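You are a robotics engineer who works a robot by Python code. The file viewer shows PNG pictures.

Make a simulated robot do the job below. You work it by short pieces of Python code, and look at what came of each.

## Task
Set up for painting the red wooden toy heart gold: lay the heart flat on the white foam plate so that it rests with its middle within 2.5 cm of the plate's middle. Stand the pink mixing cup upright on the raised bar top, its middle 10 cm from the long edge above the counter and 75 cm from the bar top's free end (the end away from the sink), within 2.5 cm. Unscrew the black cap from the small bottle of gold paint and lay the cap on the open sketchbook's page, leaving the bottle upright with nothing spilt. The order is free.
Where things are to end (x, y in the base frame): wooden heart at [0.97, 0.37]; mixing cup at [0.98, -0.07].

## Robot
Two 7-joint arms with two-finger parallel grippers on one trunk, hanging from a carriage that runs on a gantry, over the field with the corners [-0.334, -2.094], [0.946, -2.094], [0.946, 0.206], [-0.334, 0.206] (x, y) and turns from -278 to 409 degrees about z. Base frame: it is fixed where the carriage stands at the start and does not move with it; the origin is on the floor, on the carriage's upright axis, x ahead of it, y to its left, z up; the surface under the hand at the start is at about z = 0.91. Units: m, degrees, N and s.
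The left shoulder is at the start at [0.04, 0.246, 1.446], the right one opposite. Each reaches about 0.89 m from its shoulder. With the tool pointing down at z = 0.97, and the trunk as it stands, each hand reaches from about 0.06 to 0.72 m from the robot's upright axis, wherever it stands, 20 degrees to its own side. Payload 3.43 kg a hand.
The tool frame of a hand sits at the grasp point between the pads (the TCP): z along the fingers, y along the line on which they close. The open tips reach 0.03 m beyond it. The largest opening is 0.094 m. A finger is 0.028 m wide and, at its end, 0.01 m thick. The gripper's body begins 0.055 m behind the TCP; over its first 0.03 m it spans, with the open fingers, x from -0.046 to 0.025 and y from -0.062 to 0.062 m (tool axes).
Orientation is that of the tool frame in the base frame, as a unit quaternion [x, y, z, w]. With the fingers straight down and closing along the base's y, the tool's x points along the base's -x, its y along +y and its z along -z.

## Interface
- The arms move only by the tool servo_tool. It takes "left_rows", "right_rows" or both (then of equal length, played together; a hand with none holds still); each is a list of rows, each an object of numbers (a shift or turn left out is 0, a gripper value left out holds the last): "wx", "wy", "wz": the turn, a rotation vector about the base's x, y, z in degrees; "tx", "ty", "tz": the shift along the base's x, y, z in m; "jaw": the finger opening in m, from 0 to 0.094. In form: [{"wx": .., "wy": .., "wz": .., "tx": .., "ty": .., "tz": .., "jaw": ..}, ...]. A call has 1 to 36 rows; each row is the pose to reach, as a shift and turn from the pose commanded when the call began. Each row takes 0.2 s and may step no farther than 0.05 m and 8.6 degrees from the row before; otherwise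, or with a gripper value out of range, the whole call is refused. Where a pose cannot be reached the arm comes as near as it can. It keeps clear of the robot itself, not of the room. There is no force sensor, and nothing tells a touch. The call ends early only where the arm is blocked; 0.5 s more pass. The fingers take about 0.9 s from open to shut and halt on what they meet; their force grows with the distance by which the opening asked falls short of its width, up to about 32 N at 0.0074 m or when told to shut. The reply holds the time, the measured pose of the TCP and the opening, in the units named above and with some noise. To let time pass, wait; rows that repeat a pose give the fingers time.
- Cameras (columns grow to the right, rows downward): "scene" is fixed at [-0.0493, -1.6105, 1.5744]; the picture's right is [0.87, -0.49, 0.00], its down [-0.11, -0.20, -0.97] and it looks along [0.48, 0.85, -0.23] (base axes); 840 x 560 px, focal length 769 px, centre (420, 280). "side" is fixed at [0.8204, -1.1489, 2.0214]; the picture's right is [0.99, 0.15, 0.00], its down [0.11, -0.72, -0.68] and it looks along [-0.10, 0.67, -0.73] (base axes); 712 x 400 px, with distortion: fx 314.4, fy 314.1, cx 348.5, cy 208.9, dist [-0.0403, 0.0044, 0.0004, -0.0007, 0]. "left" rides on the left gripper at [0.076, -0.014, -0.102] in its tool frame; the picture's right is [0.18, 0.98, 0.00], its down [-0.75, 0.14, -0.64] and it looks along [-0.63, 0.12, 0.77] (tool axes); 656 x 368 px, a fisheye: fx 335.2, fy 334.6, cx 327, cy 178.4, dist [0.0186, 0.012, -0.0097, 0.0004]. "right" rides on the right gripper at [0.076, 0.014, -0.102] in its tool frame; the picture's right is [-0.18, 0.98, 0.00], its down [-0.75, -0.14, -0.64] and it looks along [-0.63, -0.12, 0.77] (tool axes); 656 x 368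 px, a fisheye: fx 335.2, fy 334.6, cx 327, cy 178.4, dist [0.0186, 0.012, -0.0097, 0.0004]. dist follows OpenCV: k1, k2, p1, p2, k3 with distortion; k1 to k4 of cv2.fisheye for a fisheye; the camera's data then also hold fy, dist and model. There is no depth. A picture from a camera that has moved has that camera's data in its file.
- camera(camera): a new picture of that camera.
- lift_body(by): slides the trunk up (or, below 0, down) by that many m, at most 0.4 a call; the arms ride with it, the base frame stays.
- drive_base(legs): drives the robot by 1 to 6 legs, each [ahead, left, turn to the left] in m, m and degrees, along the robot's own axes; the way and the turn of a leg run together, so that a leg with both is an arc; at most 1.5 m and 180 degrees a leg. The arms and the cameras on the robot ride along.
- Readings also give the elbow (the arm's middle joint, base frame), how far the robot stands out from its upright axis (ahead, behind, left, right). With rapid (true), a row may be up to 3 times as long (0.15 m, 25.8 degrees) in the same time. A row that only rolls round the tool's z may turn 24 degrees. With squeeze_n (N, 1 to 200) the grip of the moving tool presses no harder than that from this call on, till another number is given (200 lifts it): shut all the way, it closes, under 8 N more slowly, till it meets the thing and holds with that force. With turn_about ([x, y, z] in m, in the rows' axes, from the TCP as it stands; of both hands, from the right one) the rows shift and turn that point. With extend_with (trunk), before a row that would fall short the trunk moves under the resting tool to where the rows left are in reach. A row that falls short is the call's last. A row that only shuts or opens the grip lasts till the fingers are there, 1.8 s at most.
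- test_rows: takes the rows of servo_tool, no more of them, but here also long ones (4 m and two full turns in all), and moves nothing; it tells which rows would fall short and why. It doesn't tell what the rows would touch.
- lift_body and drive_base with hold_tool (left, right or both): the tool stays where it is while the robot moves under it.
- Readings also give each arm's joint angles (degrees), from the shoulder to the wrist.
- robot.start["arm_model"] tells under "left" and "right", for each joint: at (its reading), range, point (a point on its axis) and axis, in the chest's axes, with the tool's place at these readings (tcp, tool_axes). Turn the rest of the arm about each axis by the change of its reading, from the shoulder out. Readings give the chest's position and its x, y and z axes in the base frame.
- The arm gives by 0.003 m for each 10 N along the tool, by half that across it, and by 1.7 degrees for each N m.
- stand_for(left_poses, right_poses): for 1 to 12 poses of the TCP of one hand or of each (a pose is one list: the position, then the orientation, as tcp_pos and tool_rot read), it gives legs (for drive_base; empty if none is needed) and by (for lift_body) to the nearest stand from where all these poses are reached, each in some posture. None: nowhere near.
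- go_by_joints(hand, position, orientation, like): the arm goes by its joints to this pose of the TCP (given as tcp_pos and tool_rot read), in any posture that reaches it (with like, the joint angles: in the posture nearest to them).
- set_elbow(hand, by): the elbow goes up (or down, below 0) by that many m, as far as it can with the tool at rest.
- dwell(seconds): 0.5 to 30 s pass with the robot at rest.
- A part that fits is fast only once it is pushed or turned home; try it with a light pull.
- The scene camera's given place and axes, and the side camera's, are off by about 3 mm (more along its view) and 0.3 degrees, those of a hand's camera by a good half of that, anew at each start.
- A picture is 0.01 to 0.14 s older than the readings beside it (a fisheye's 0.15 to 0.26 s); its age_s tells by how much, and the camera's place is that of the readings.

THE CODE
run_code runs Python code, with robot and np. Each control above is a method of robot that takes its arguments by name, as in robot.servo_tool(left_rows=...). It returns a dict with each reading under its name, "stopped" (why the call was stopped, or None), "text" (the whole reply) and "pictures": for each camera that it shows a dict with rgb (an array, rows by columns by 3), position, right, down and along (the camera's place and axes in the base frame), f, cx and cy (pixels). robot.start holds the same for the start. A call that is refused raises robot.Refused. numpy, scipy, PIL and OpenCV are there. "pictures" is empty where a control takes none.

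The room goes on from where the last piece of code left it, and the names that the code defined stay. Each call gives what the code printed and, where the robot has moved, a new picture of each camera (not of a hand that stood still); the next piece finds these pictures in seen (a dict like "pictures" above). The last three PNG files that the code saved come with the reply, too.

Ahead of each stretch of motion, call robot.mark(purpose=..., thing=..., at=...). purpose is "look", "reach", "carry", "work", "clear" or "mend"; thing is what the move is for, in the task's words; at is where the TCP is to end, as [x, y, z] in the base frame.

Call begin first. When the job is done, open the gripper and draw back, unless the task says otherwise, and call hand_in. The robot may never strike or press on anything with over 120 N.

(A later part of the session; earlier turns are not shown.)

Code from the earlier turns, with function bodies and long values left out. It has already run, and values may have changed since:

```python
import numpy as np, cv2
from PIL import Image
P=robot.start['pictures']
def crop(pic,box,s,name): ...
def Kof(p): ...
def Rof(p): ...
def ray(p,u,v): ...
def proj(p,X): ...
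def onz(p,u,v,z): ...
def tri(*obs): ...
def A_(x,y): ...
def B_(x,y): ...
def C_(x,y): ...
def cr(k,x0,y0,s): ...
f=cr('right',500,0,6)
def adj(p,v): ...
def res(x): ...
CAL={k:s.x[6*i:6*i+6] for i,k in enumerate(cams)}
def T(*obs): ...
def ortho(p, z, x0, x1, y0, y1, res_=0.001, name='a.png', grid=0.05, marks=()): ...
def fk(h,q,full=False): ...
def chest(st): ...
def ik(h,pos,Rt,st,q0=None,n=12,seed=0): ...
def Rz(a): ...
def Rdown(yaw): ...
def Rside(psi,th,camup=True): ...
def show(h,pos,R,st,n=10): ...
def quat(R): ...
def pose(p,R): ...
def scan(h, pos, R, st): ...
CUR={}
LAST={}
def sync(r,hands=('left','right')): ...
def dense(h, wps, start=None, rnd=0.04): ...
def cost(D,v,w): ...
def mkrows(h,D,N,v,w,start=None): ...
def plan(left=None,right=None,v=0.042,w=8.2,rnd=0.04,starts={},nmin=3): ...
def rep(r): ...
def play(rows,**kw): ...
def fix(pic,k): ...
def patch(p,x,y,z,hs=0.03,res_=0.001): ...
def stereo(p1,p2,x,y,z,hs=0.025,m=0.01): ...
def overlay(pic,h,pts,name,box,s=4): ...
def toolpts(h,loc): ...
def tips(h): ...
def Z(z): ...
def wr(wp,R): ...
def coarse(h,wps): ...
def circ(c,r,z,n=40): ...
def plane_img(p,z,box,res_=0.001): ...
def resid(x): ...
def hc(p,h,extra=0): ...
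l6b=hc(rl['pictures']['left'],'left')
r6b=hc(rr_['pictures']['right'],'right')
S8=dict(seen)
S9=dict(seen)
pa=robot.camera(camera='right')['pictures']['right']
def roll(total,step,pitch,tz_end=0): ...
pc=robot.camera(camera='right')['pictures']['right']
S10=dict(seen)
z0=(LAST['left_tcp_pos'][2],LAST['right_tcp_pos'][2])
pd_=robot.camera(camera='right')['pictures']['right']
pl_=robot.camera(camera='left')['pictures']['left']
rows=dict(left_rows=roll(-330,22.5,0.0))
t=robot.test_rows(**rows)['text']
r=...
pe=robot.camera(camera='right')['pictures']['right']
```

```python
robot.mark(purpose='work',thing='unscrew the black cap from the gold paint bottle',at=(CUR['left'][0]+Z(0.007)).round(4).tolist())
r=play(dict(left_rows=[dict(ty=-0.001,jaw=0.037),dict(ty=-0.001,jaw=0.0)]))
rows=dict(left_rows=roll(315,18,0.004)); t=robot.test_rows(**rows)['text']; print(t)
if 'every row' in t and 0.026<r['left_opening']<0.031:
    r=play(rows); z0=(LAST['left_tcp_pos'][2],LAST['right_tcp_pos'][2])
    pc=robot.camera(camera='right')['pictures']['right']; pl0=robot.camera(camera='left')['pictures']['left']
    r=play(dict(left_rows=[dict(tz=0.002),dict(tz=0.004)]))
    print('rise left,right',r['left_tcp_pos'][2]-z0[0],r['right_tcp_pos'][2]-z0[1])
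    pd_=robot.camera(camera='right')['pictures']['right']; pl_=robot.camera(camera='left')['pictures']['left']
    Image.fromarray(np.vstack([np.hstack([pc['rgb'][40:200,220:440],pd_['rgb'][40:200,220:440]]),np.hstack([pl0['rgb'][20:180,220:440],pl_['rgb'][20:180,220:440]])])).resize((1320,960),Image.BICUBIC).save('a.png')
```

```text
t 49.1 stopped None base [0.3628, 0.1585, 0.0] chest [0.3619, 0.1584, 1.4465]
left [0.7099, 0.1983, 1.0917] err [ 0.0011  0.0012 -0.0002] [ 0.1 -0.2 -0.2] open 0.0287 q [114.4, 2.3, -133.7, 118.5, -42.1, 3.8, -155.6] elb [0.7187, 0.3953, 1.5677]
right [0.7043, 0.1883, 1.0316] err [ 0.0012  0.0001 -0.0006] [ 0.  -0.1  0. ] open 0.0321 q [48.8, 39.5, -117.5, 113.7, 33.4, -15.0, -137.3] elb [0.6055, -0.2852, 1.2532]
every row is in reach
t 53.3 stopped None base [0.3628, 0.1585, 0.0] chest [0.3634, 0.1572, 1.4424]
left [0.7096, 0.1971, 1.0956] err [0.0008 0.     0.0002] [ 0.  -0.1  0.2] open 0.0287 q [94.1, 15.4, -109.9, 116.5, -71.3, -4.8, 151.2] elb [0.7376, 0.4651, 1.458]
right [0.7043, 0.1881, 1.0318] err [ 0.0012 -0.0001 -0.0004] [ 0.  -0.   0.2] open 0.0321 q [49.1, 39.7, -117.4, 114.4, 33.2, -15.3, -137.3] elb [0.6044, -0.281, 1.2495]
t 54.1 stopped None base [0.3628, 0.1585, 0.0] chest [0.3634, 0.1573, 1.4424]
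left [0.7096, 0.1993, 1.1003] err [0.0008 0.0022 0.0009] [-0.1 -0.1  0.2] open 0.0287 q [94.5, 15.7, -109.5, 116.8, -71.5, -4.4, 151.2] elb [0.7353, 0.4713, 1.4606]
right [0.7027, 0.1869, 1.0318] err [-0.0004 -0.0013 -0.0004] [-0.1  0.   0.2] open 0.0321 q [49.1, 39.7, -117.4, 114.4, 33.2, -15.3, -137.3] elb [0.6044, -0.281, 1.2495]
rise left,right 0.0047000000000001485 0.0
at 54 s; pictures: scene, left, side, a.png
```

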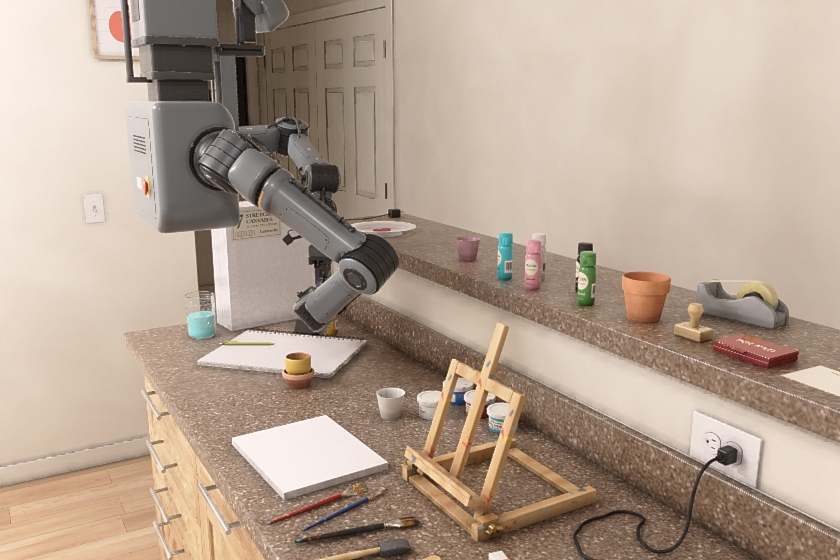

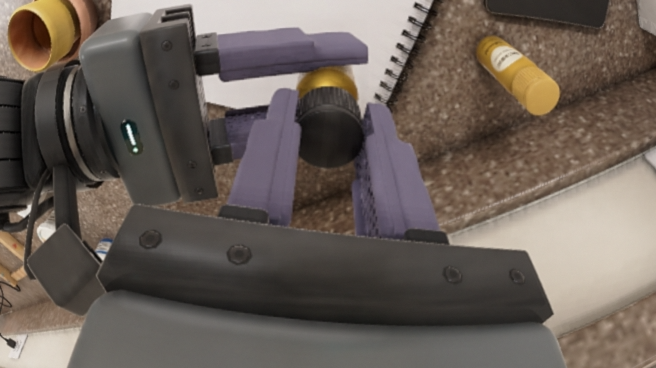

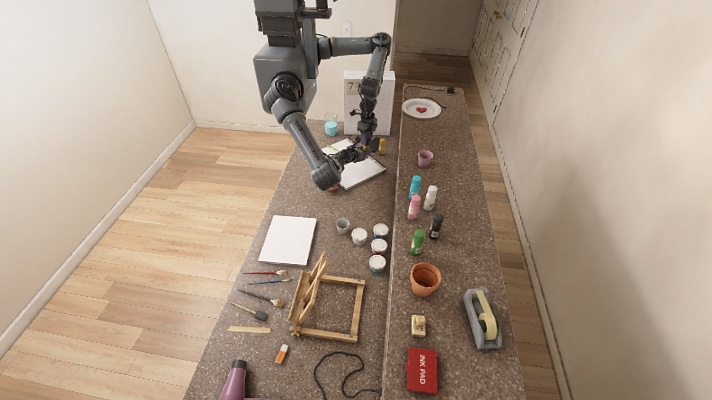

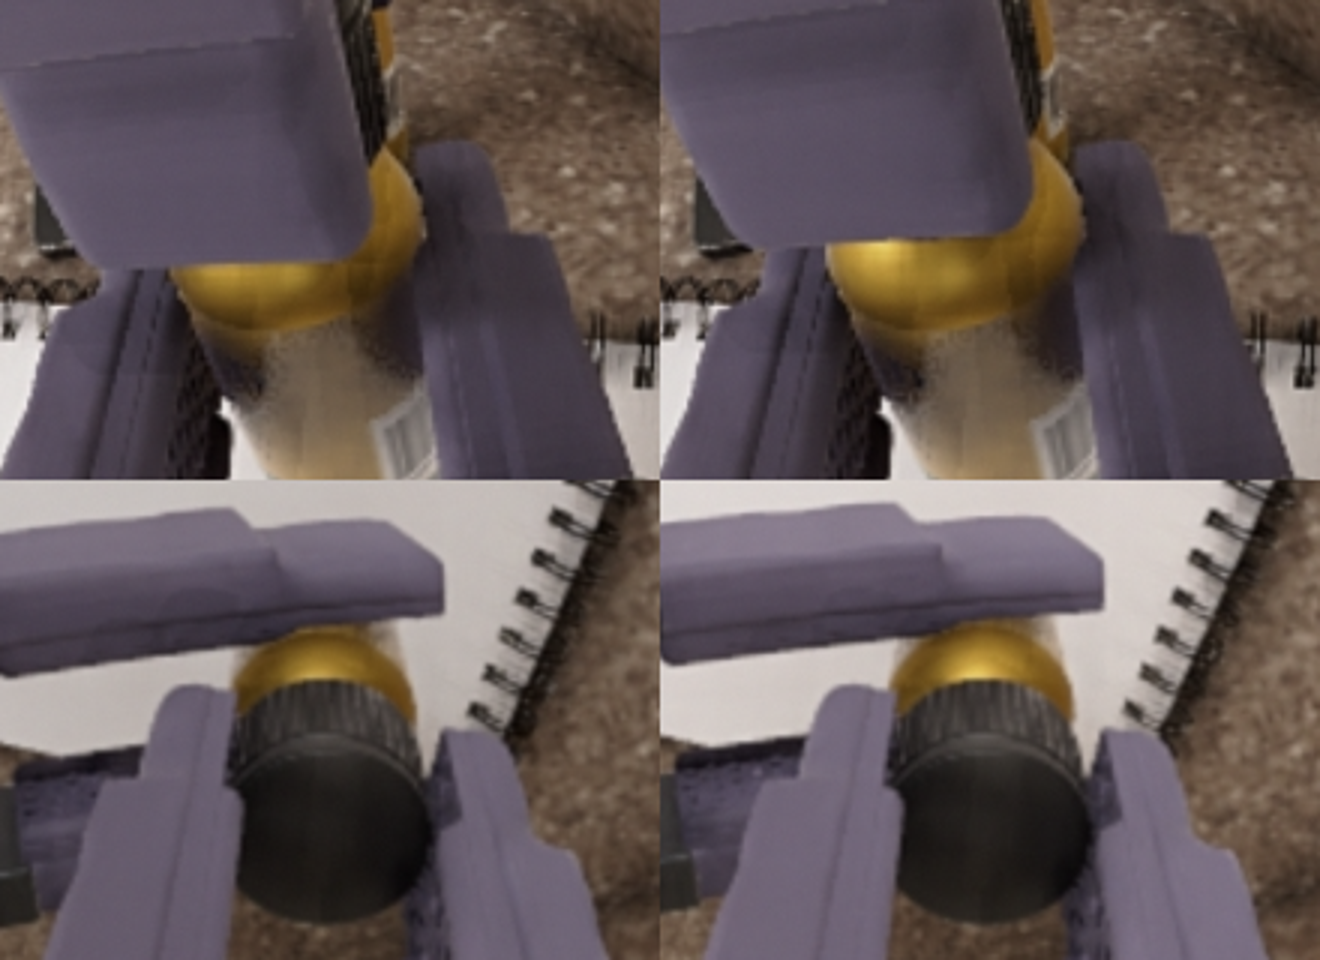

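```python
Rp=Rside(80,18); B=np.array([0.812,0.274,0.9625]); BT=B-np.array([np.cos(np.radians(80)),np.sin(np.radians(80)),0])*0.0114
c0=CUR['left'][0]
rl_=plan(left=[(c0+Z(0.034),None),([0.64,0.215,1.125],Rdown(-58)),([0.595,0.21,1.05],Rdown(-70)),([0.595,0.21,0.985],None)],v=0.022,w=6,rnd=0.015)['left_rows']
N=len(rl_)
rr2=plan(right=[(BT+np.array([-0.012,-0.012,0.06]),Rp),(BT+Z(0.022),None)],v=0.02,w=4,rnd=0.015,nmin=N-3)['right_rows']
rows=dict(left_rows=rl_,right_rows=[dict(jaw=0.0)]*(N-len(rr2))+rr2)
print(N,len(rr2)); t=robot.test_rows(**rows)['text']; print(t)
if 'every row' in t:
    robot.mark(purpose='carry',thing='black cap to the sketchbook page (left hand); open bottle back to its place (right hand)',at=[0.595,0.21,0.958])
    r=play(rows)
```

```text
14 11
every row is in reach
t 57.3 stopped None base [0.3628, 0.1585, 0.0] chest [0.3628, 0.1573, 1.4454]
left [0.5965, 0.2105, 0.9851] err [0.0015 0.0005 0.0001] [0.2 0.  0.4] open 0.0287 q [81.9, 8.0, -124.8, 120.9, -62.1, -24.7, 129.3] elb [0.734, 0.4251, 1.3829]
right [0.8096, 0.263, 0.9844] err [-0.0004  0.0002 -0.0001] [ 0.4 -0.1 -0.3] open 0.0321 q [56.4, 21.4, -113.0, 79.1, 14.3, 13.7, -121.2] elb [0.671, -0.185, 1.2554]
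at 57 s; pictures: scene, right, left, side
```

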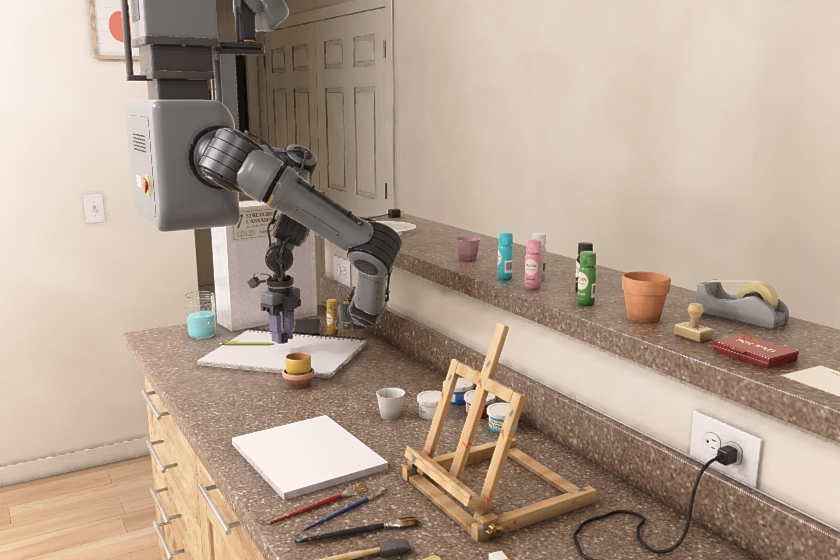

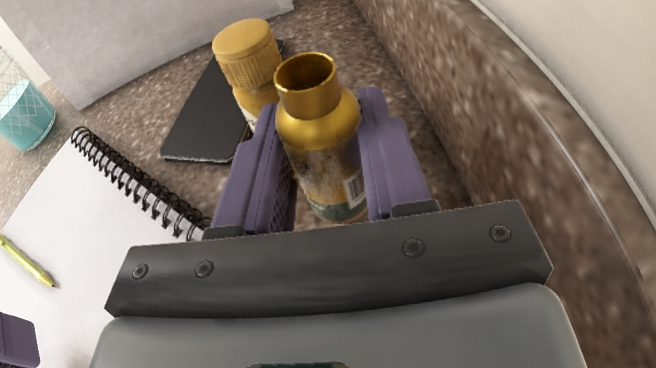

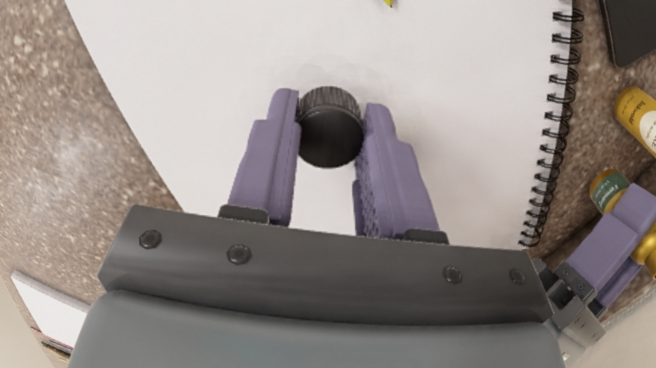

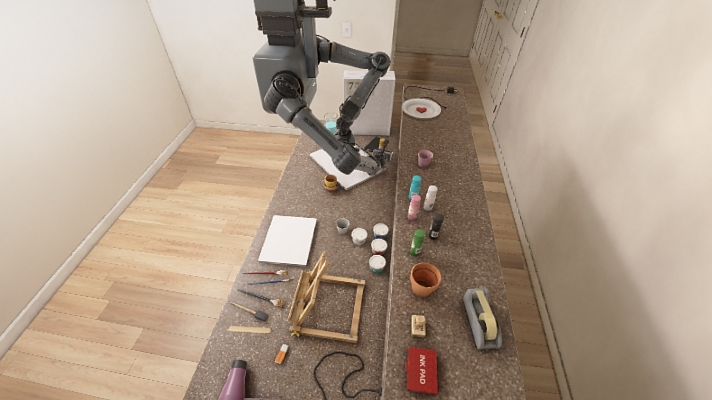

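```python
S11=dict(seen); l11=hc(S11['left'],'left'); r11=hc(S11['right'],'right')
l10=hc(S10['left'],'left'); l8=hc(S8['left'],'left')
for xy in [(0.68,0.33),(0.72,0.29),(0.76,0.25),(0.64,0.37)]:
    print(stereo(l11,l6b,*xy,0.925,0.015),stereo(l11,r6b,*xy,0.925,0.015),stereo(l8,r6b,*xy,0.925,0.015))
print('page corner',tri((r6b,452.5,102.5),(l8,194.5,59),(hc(P['right'],'right'),*f(113,433)[1:])))
crop(S11['scene'],(255,280,395,375),8,'a.png')
box=toolpts('right',[[-0.046,y,z] for y in(-0.025,0.025) for z in(-0.055,-0.1)]); print(box)
overlay(l11,'left',np.vstack([box,circ(B,0.0165,0.9105+0.022),[[0.8225,0.1824,0.923]]]),'b.png',(456,80,656,368),3)
```

```text
(array([0.6825, 0.3274, 0.9202]), 0.63, np.float64(0.0039)) (array([0.6887, 0.3337, 0.9142]), 0.62, np.float64(0.0005)) (array([0.6764, 0.3293, 0.9289]), 0.18, np.float64(0.0042))
(array([0.724 , 0.2867, 0.92  ]), 0.74, np.float64(0.0037)) (array([0.7179, 0.2896, 0.9264]), 0.7, np.float64(0.0005)) (array([0.7186, 0.2754, 0.9469]), 0.37, np.float64(0.0015))
(array([0.7573, 0.2507, 0.9273]), 0.59, np.float64(0.0003)) (array([0.7715, 0.2485, 0.916 ]), 0.66, np.float64(0.0003)) (array([0.758 , 0.2478, 0.9303]), 0.41, np.float64(0.0007))
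None None (array([0.6443, 0.3627, 0.929 ]), 0.88, np.float64(0.0041))
page corner (array([0.8174, 0.177 , 0.9356]), array([0.0002, 0.0004, 0.0001]))
[[0.7732 0.2022 0.9572]
 [0.7655 0.16   0.9708]
 [0.8224 0.1933 0.9572]
 [0.8147 0.1511 0.9709]]
at 57 s; pictures: a.png, b.png
```

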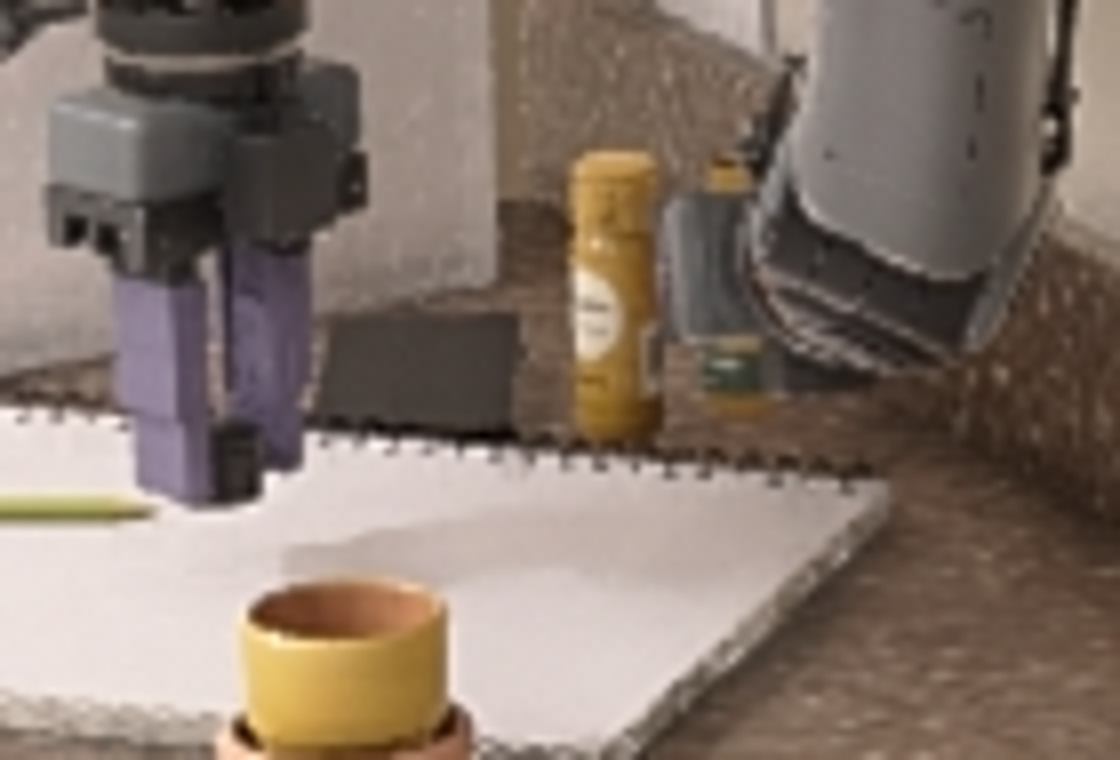

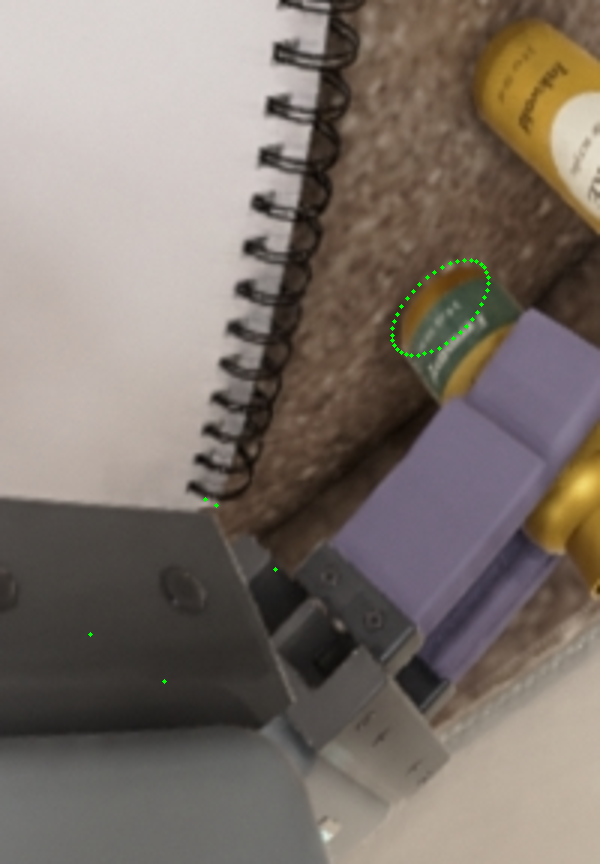

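```python
sc=adj(S11['scene'],CAL['scene'])
print((proj(sc,box)+.5-[255,280])*8)
k_=cr('scene',255,280,8)
for xy in[(800,458),(672,448),(860,465),(888,484)]:
    o,d_=ray(sc,*k_(*xy)[1:]); tt=(1.009-o[0]-o[1])/(d_[0]+d_[1]); print(xy,o+tt*d_)
cn=[[0.8235,0.1845,z] for z in(0.911,0.9235,0.9355)]
def ov(pic,pts,box_,s=8):
    overlay(pic,'x',pts,'t.png',box_,s); return np.array(Image.open('t.png'))
ims=[ov(r6b,cn,(410,75,480,135)),ov(l8,cn,(175,30,245,90)),ov(hc(S9['right'],'right'),cn,(440,130,510,190)),ov(hc(P['right'],'right'),cn,(490,40,560,100))]
import os; os.remove('t.png')
Image.fromarray(np.vstack([np.hstack(ims[:2]),np.hstack(ims[2:])])).save('a.png')
```

```text
[[733.7116 390.8263]
 [765.5237 387.7111]
 [877.1015 375.8169]
 [911.633  372.4153]]
(800, 458) [0.8002 0.2088 0.9273]
(672, 448) [0.7674 0.2416 0.927 ]
(860, 465) [0.8155 0.1935 0.9266]
(888, 484) [0.8225 0.1865 0.9206]
at 57 s; pictures: a.png
```

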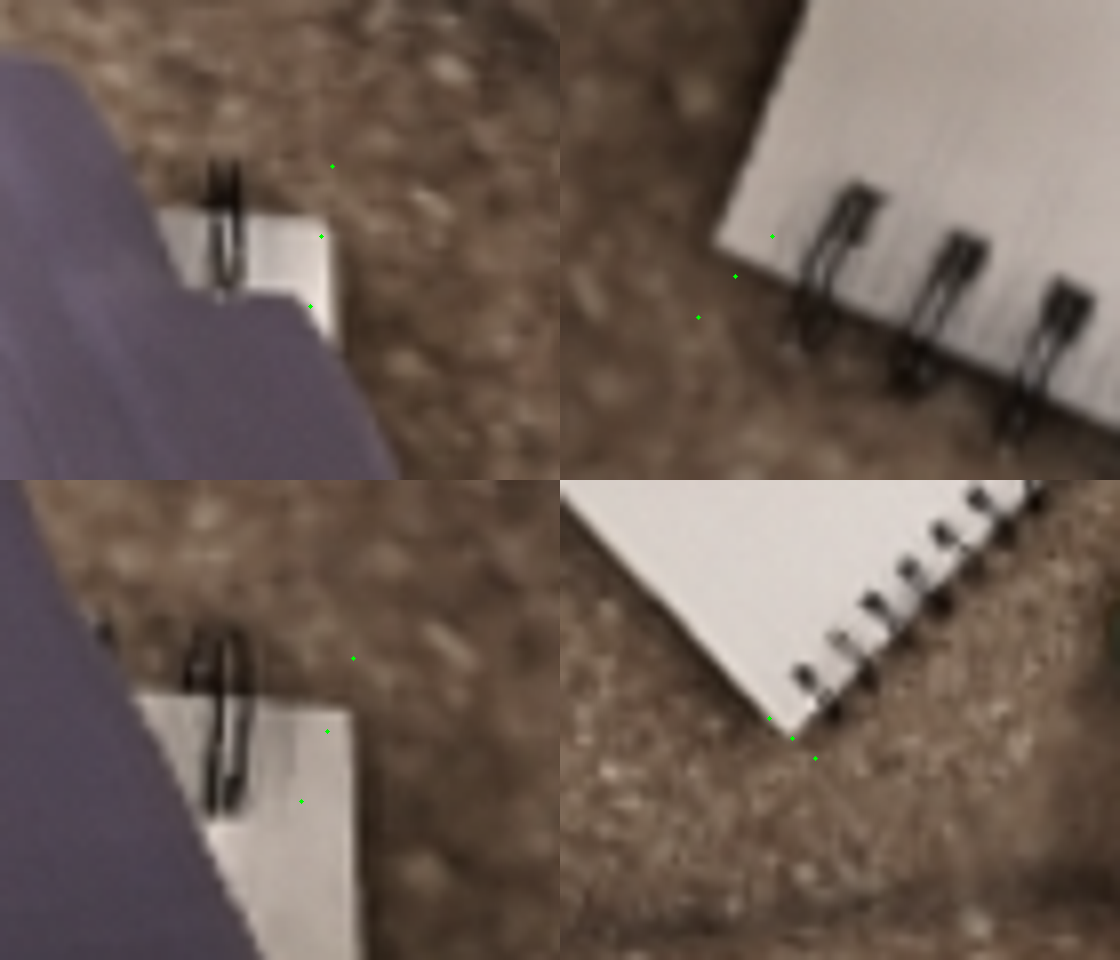

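```python
robot.mark(purpose='carry',thing='black cap onto the sketchbook page; open bottle onto the counter',at=[0.595,0.21,0.958])
r=play(plan(left=[([0.595,0.21,0.958],None)],right=[(BT+Z(-0.0003),None)],v=0.008,nmin=5))
```

```text
t 58.7 stopped None base [0.3628, 0.1586, 0.0] chest [0.3629, 0.1574, 1.4456]
left [0.596, 0.2109, 0.9607] err [0.001  0.0009 0.0027] [ 0.3 -0.2  0.3] open 0.0287 q [78.8, 7.8, -126.7, 117.4, -60.0, -26.8, 126.1] elb [0.7313, 0.4228, 1.36]
right [0.8104, 0.263, 0.9632] err [0.0004 0.0002 0.001 ] [ 0.5 -0.1 -0.3] open 0.0321 q [53.9, 19.4, -113.0, 74.1, 15.4, 16.1, -121.8] elb [0.6647, -0.1733, 1.2431]
at 59 s; pictures: scene, right, left, side
```

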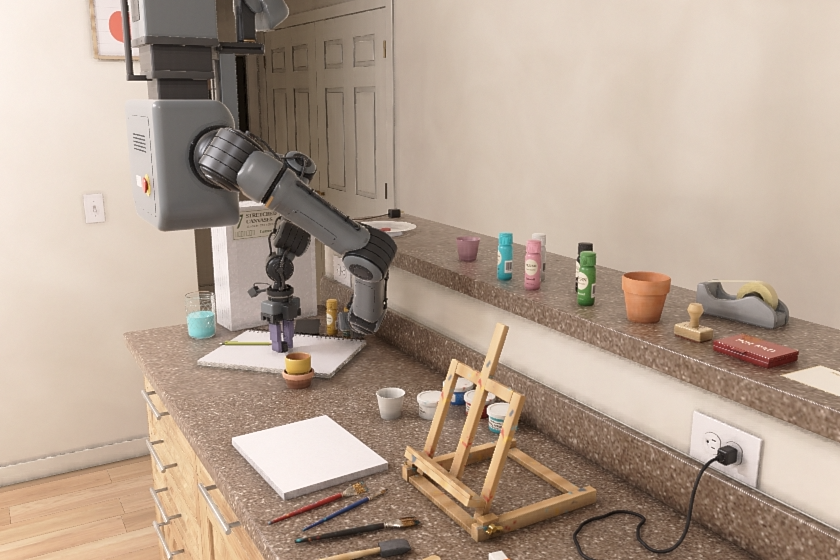

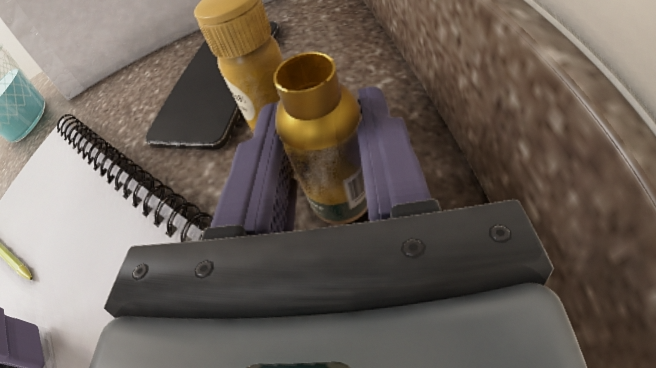

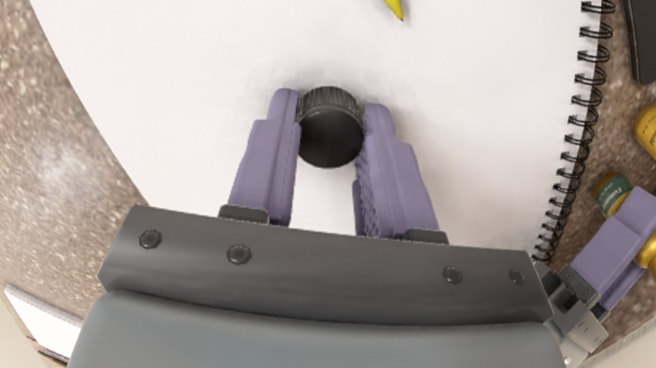

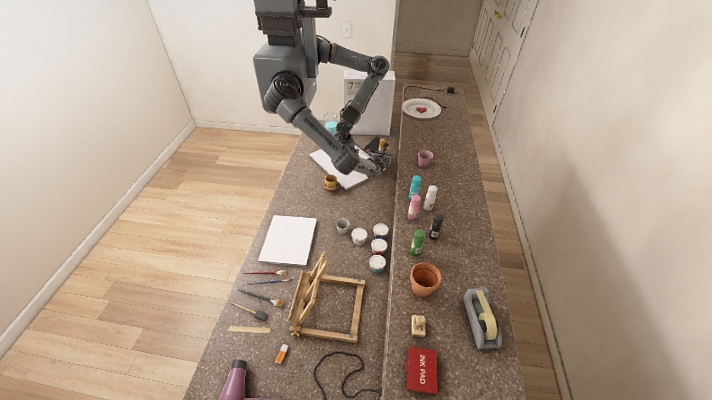

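```python
robot.mark(purpose='clear',thing='black cap and gold paint bottle',at=[0.6,0.21,1.11])
r=play(dict(left_rows=[dict(tz=0.002,jaw=0.052)],right_rows=[dict(tz=0.0005,jaw=0.052)]))
if r['left_opening']>0.045 and r['right_opening']>0.045:
    p0=CUR['right'][0]
    rows=plan(left=[([0.595,0.21,1.02],None),([0.60,0.22,1.11],None)],right=[(p0-0.06*Rp[:,2],None),([0.775,0.13,1.07],None)],v=0.024,rnd=0.015)
    t=robot.test_rows(**rows)['text']; print(t)
    if 'every row' in t: r=play(rows)
```

```text
t 59.6 stopped None base [0.3628, 0.1585, 0.0] chest [0.3628, 0.1572, 1.4453]
left [0.5963, 0.2114, 0.9607] err [0.0013 0.0014 0.0007] [ 0.3 -0.2  0.3] open 0.0514 q [78.7, 7.9, -126.7, 117.3, -59.9, -26.9, 126.0] elb [0.7313, 0.4228, 1.36]
right [0.8107, 0.263, 0.9633] err [0.0007 0.0002 0.0006] [ 0.5 -0.1 -0.3] open 0.0519 q [54.1, 19.4, -113.0, 74.4, 15.3, 16.0, -121.8] elb [0.6625, -0.1711, 1.2445]
every row is in reach
t 62.1 stopped None base [0.3628, 0.1585, 0.0] chest [0.362, 0.1577, 1.4456]
left [0.6012, 0.2217, 1.1117] err [0.0012 0.0017 0.0017] [ 0.3 -0.2  0.3] open 0.0514 q [97.3, 12.4, -112.1, 137.1, -70.8, -9.8, 141.8] elb [0.7382, 0.451, 1.4757]
right [0.7751, 0.1301, 1.07] err [ 0.0001  0.0001 -0.    ] [ 0.5 -0.1 -0.3] open 0.0519 q [68.1, 47.4, -118.5, 106.8, 12.4, 14.1, -123.7] elb [0.6321, -0.3193, 1.3395]
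at 62 s; pictures: scene, right, left, side
```

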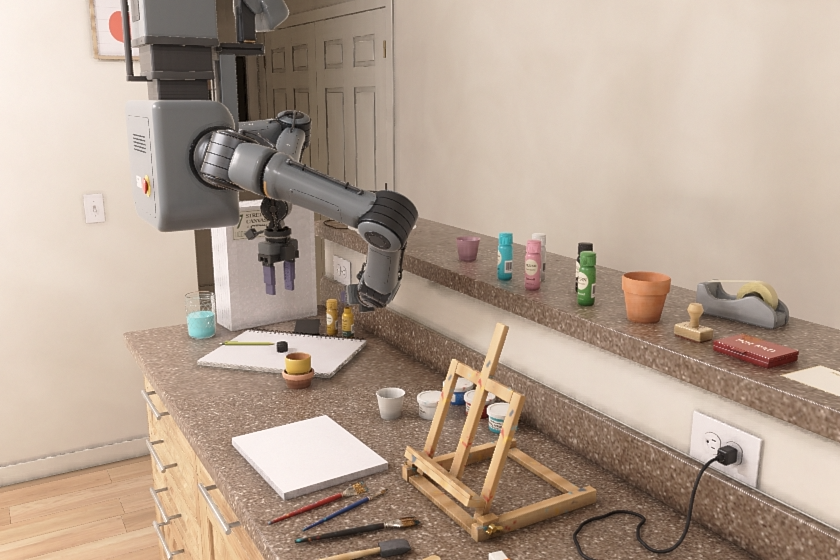

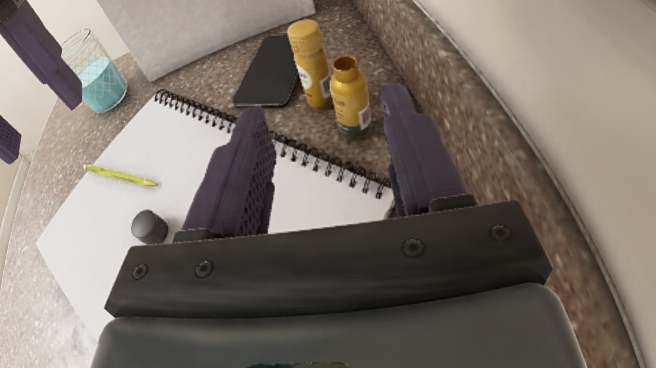

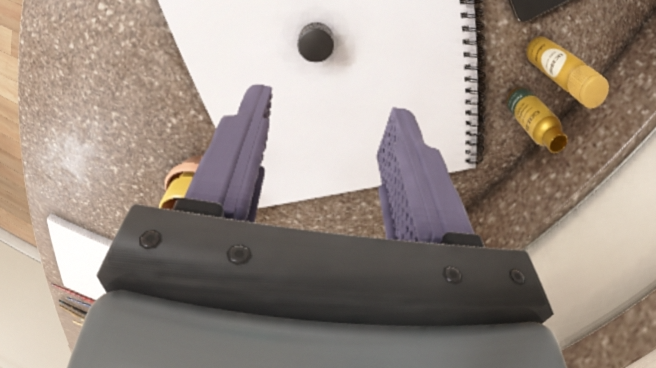

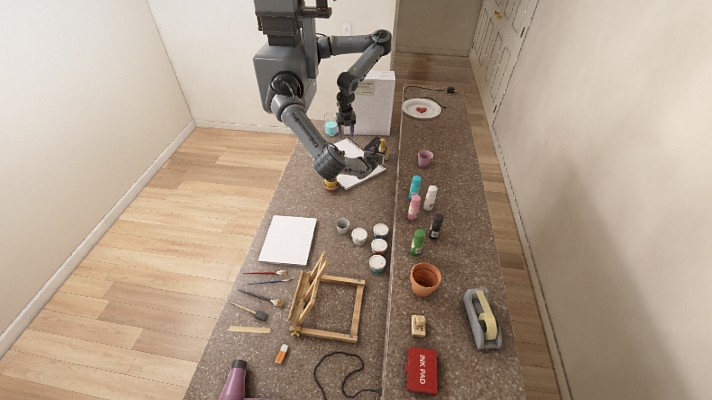

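```python
F=dict(seen); sd=adj(F['side'],CAL['side']); sc=adj(F['scene'],CAL['scene'])
ortho(sd,1.187,0.82,1.15,-0.2,0.75,0.0008,'a.png',0.05,marks=[(0.97,0.37,0.025),(0.98,-0.07,0.025)])
def cent(p,box_,fn):
    im=p['rgb'][box_[1]:box_[3],box_[0]:box_[2]].astype(float); m=fn(im); ys,xs=np.nonzero(m); return xs.mean()+box_[0],ys.mean()+box_[1]
u=cent(sd,(408,100,436,118),lambda im:im[...,0]-im[...,1]>45); print('heart',onz(sd,*u,1.189))
pk=lambda im:(im[...,0]-im[...,1]>22)&(im[...,2]-im[...,1]>3)
print('cup',tri((sd,*cent(sd,(412,145,440,172),pk)),(sc,*cent(sc,(450,230,486,266),pk))))
print('bottle mouth',tri((hc(F['right'],'right'),345,63),(hc(F['left'],'left'),558.5,143)))
Image.fromarray(np.vstack([P['scene']['rgb'][180:560,110:840],F['scene']['rgb'][180:560,110:840]])).resize((1314,1368),Image.BICUBIC).save('b.png')
Image.fromarray(np.hstack([P['side']['rgb'][60:300,250:490],F['side']['rgb'][60:300,250:490]])).resize((1440,720),Image.BICUBIC).save('c.png')
```

```text
heart [0.9709 0.3609 1.189 ]
cup (array([ 0.981 , -0.0667,  1.2211]), array([0.0048, 0.0048]))
bottle mouth (array([0.8134, 0.2766, 0.9968]), array([0.0001, 0.0001]))
at 62 s; pictures: a.png, b.png, c.png
```

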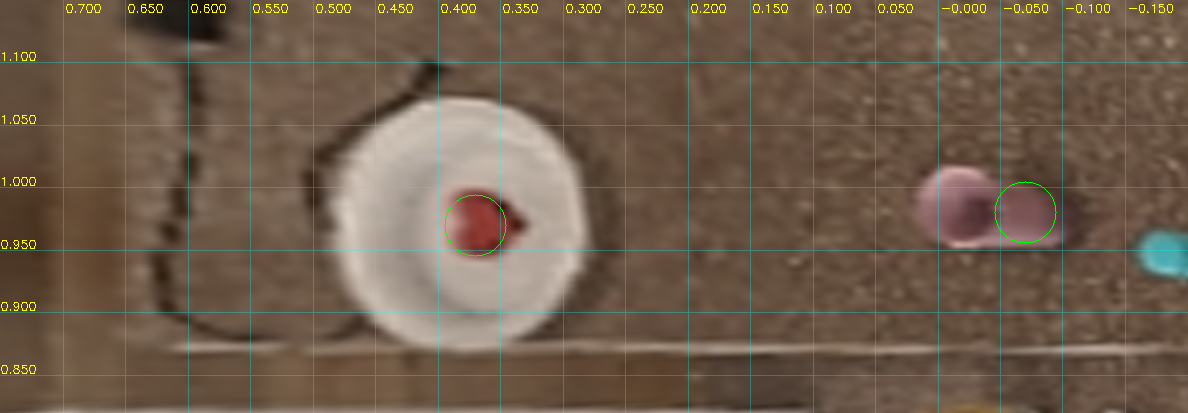

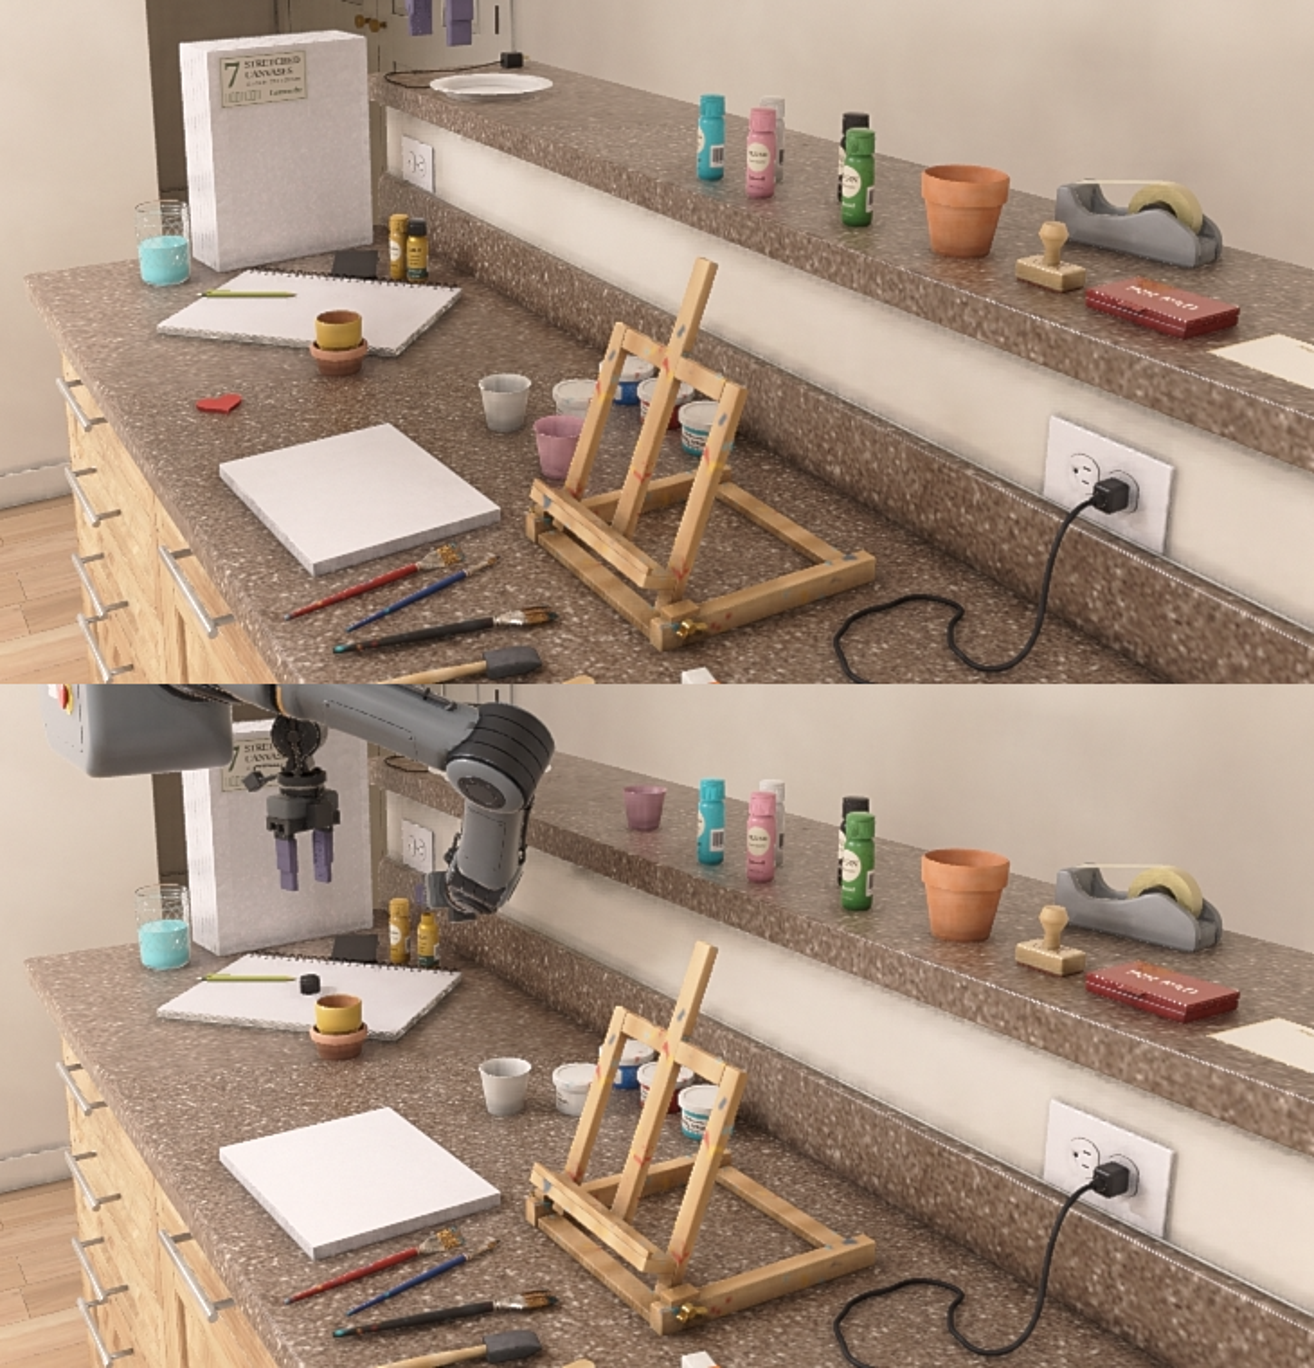

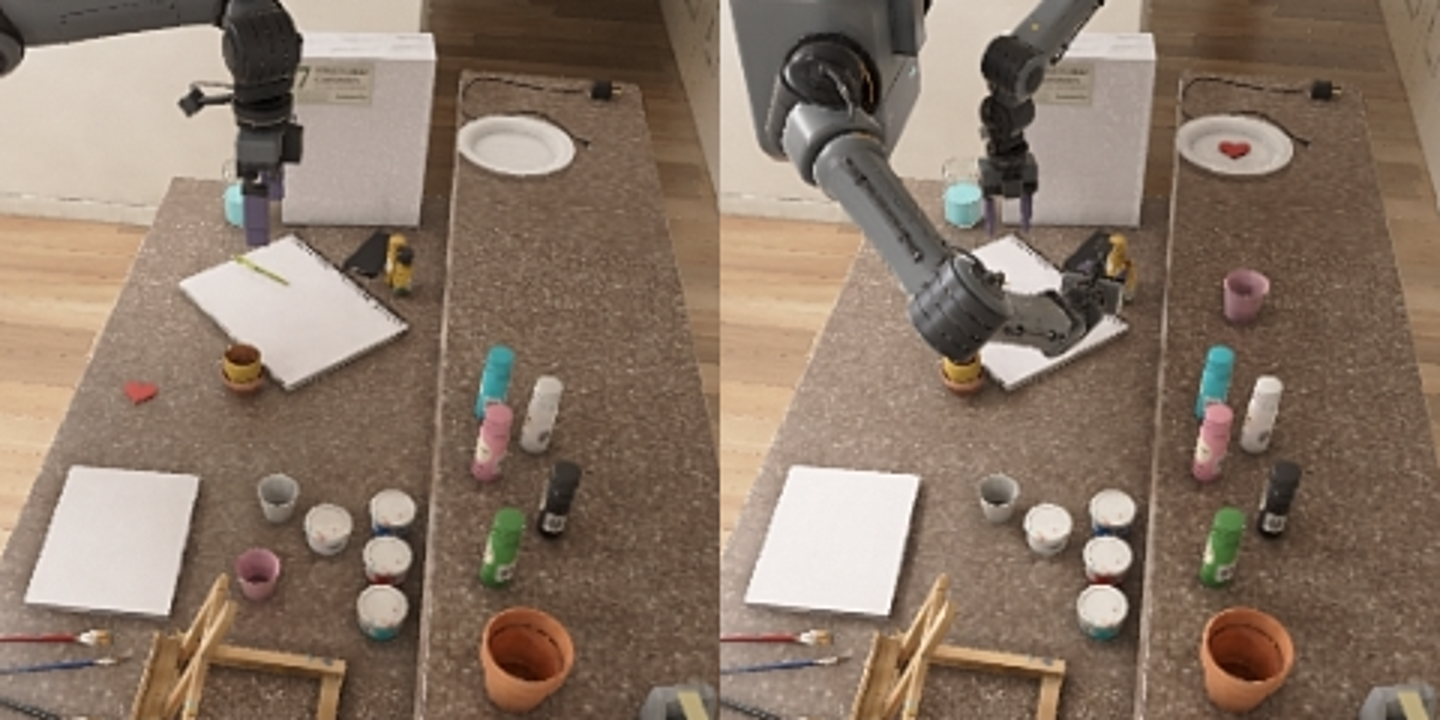

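Request:
hand_in()

```text
Handed in.
```

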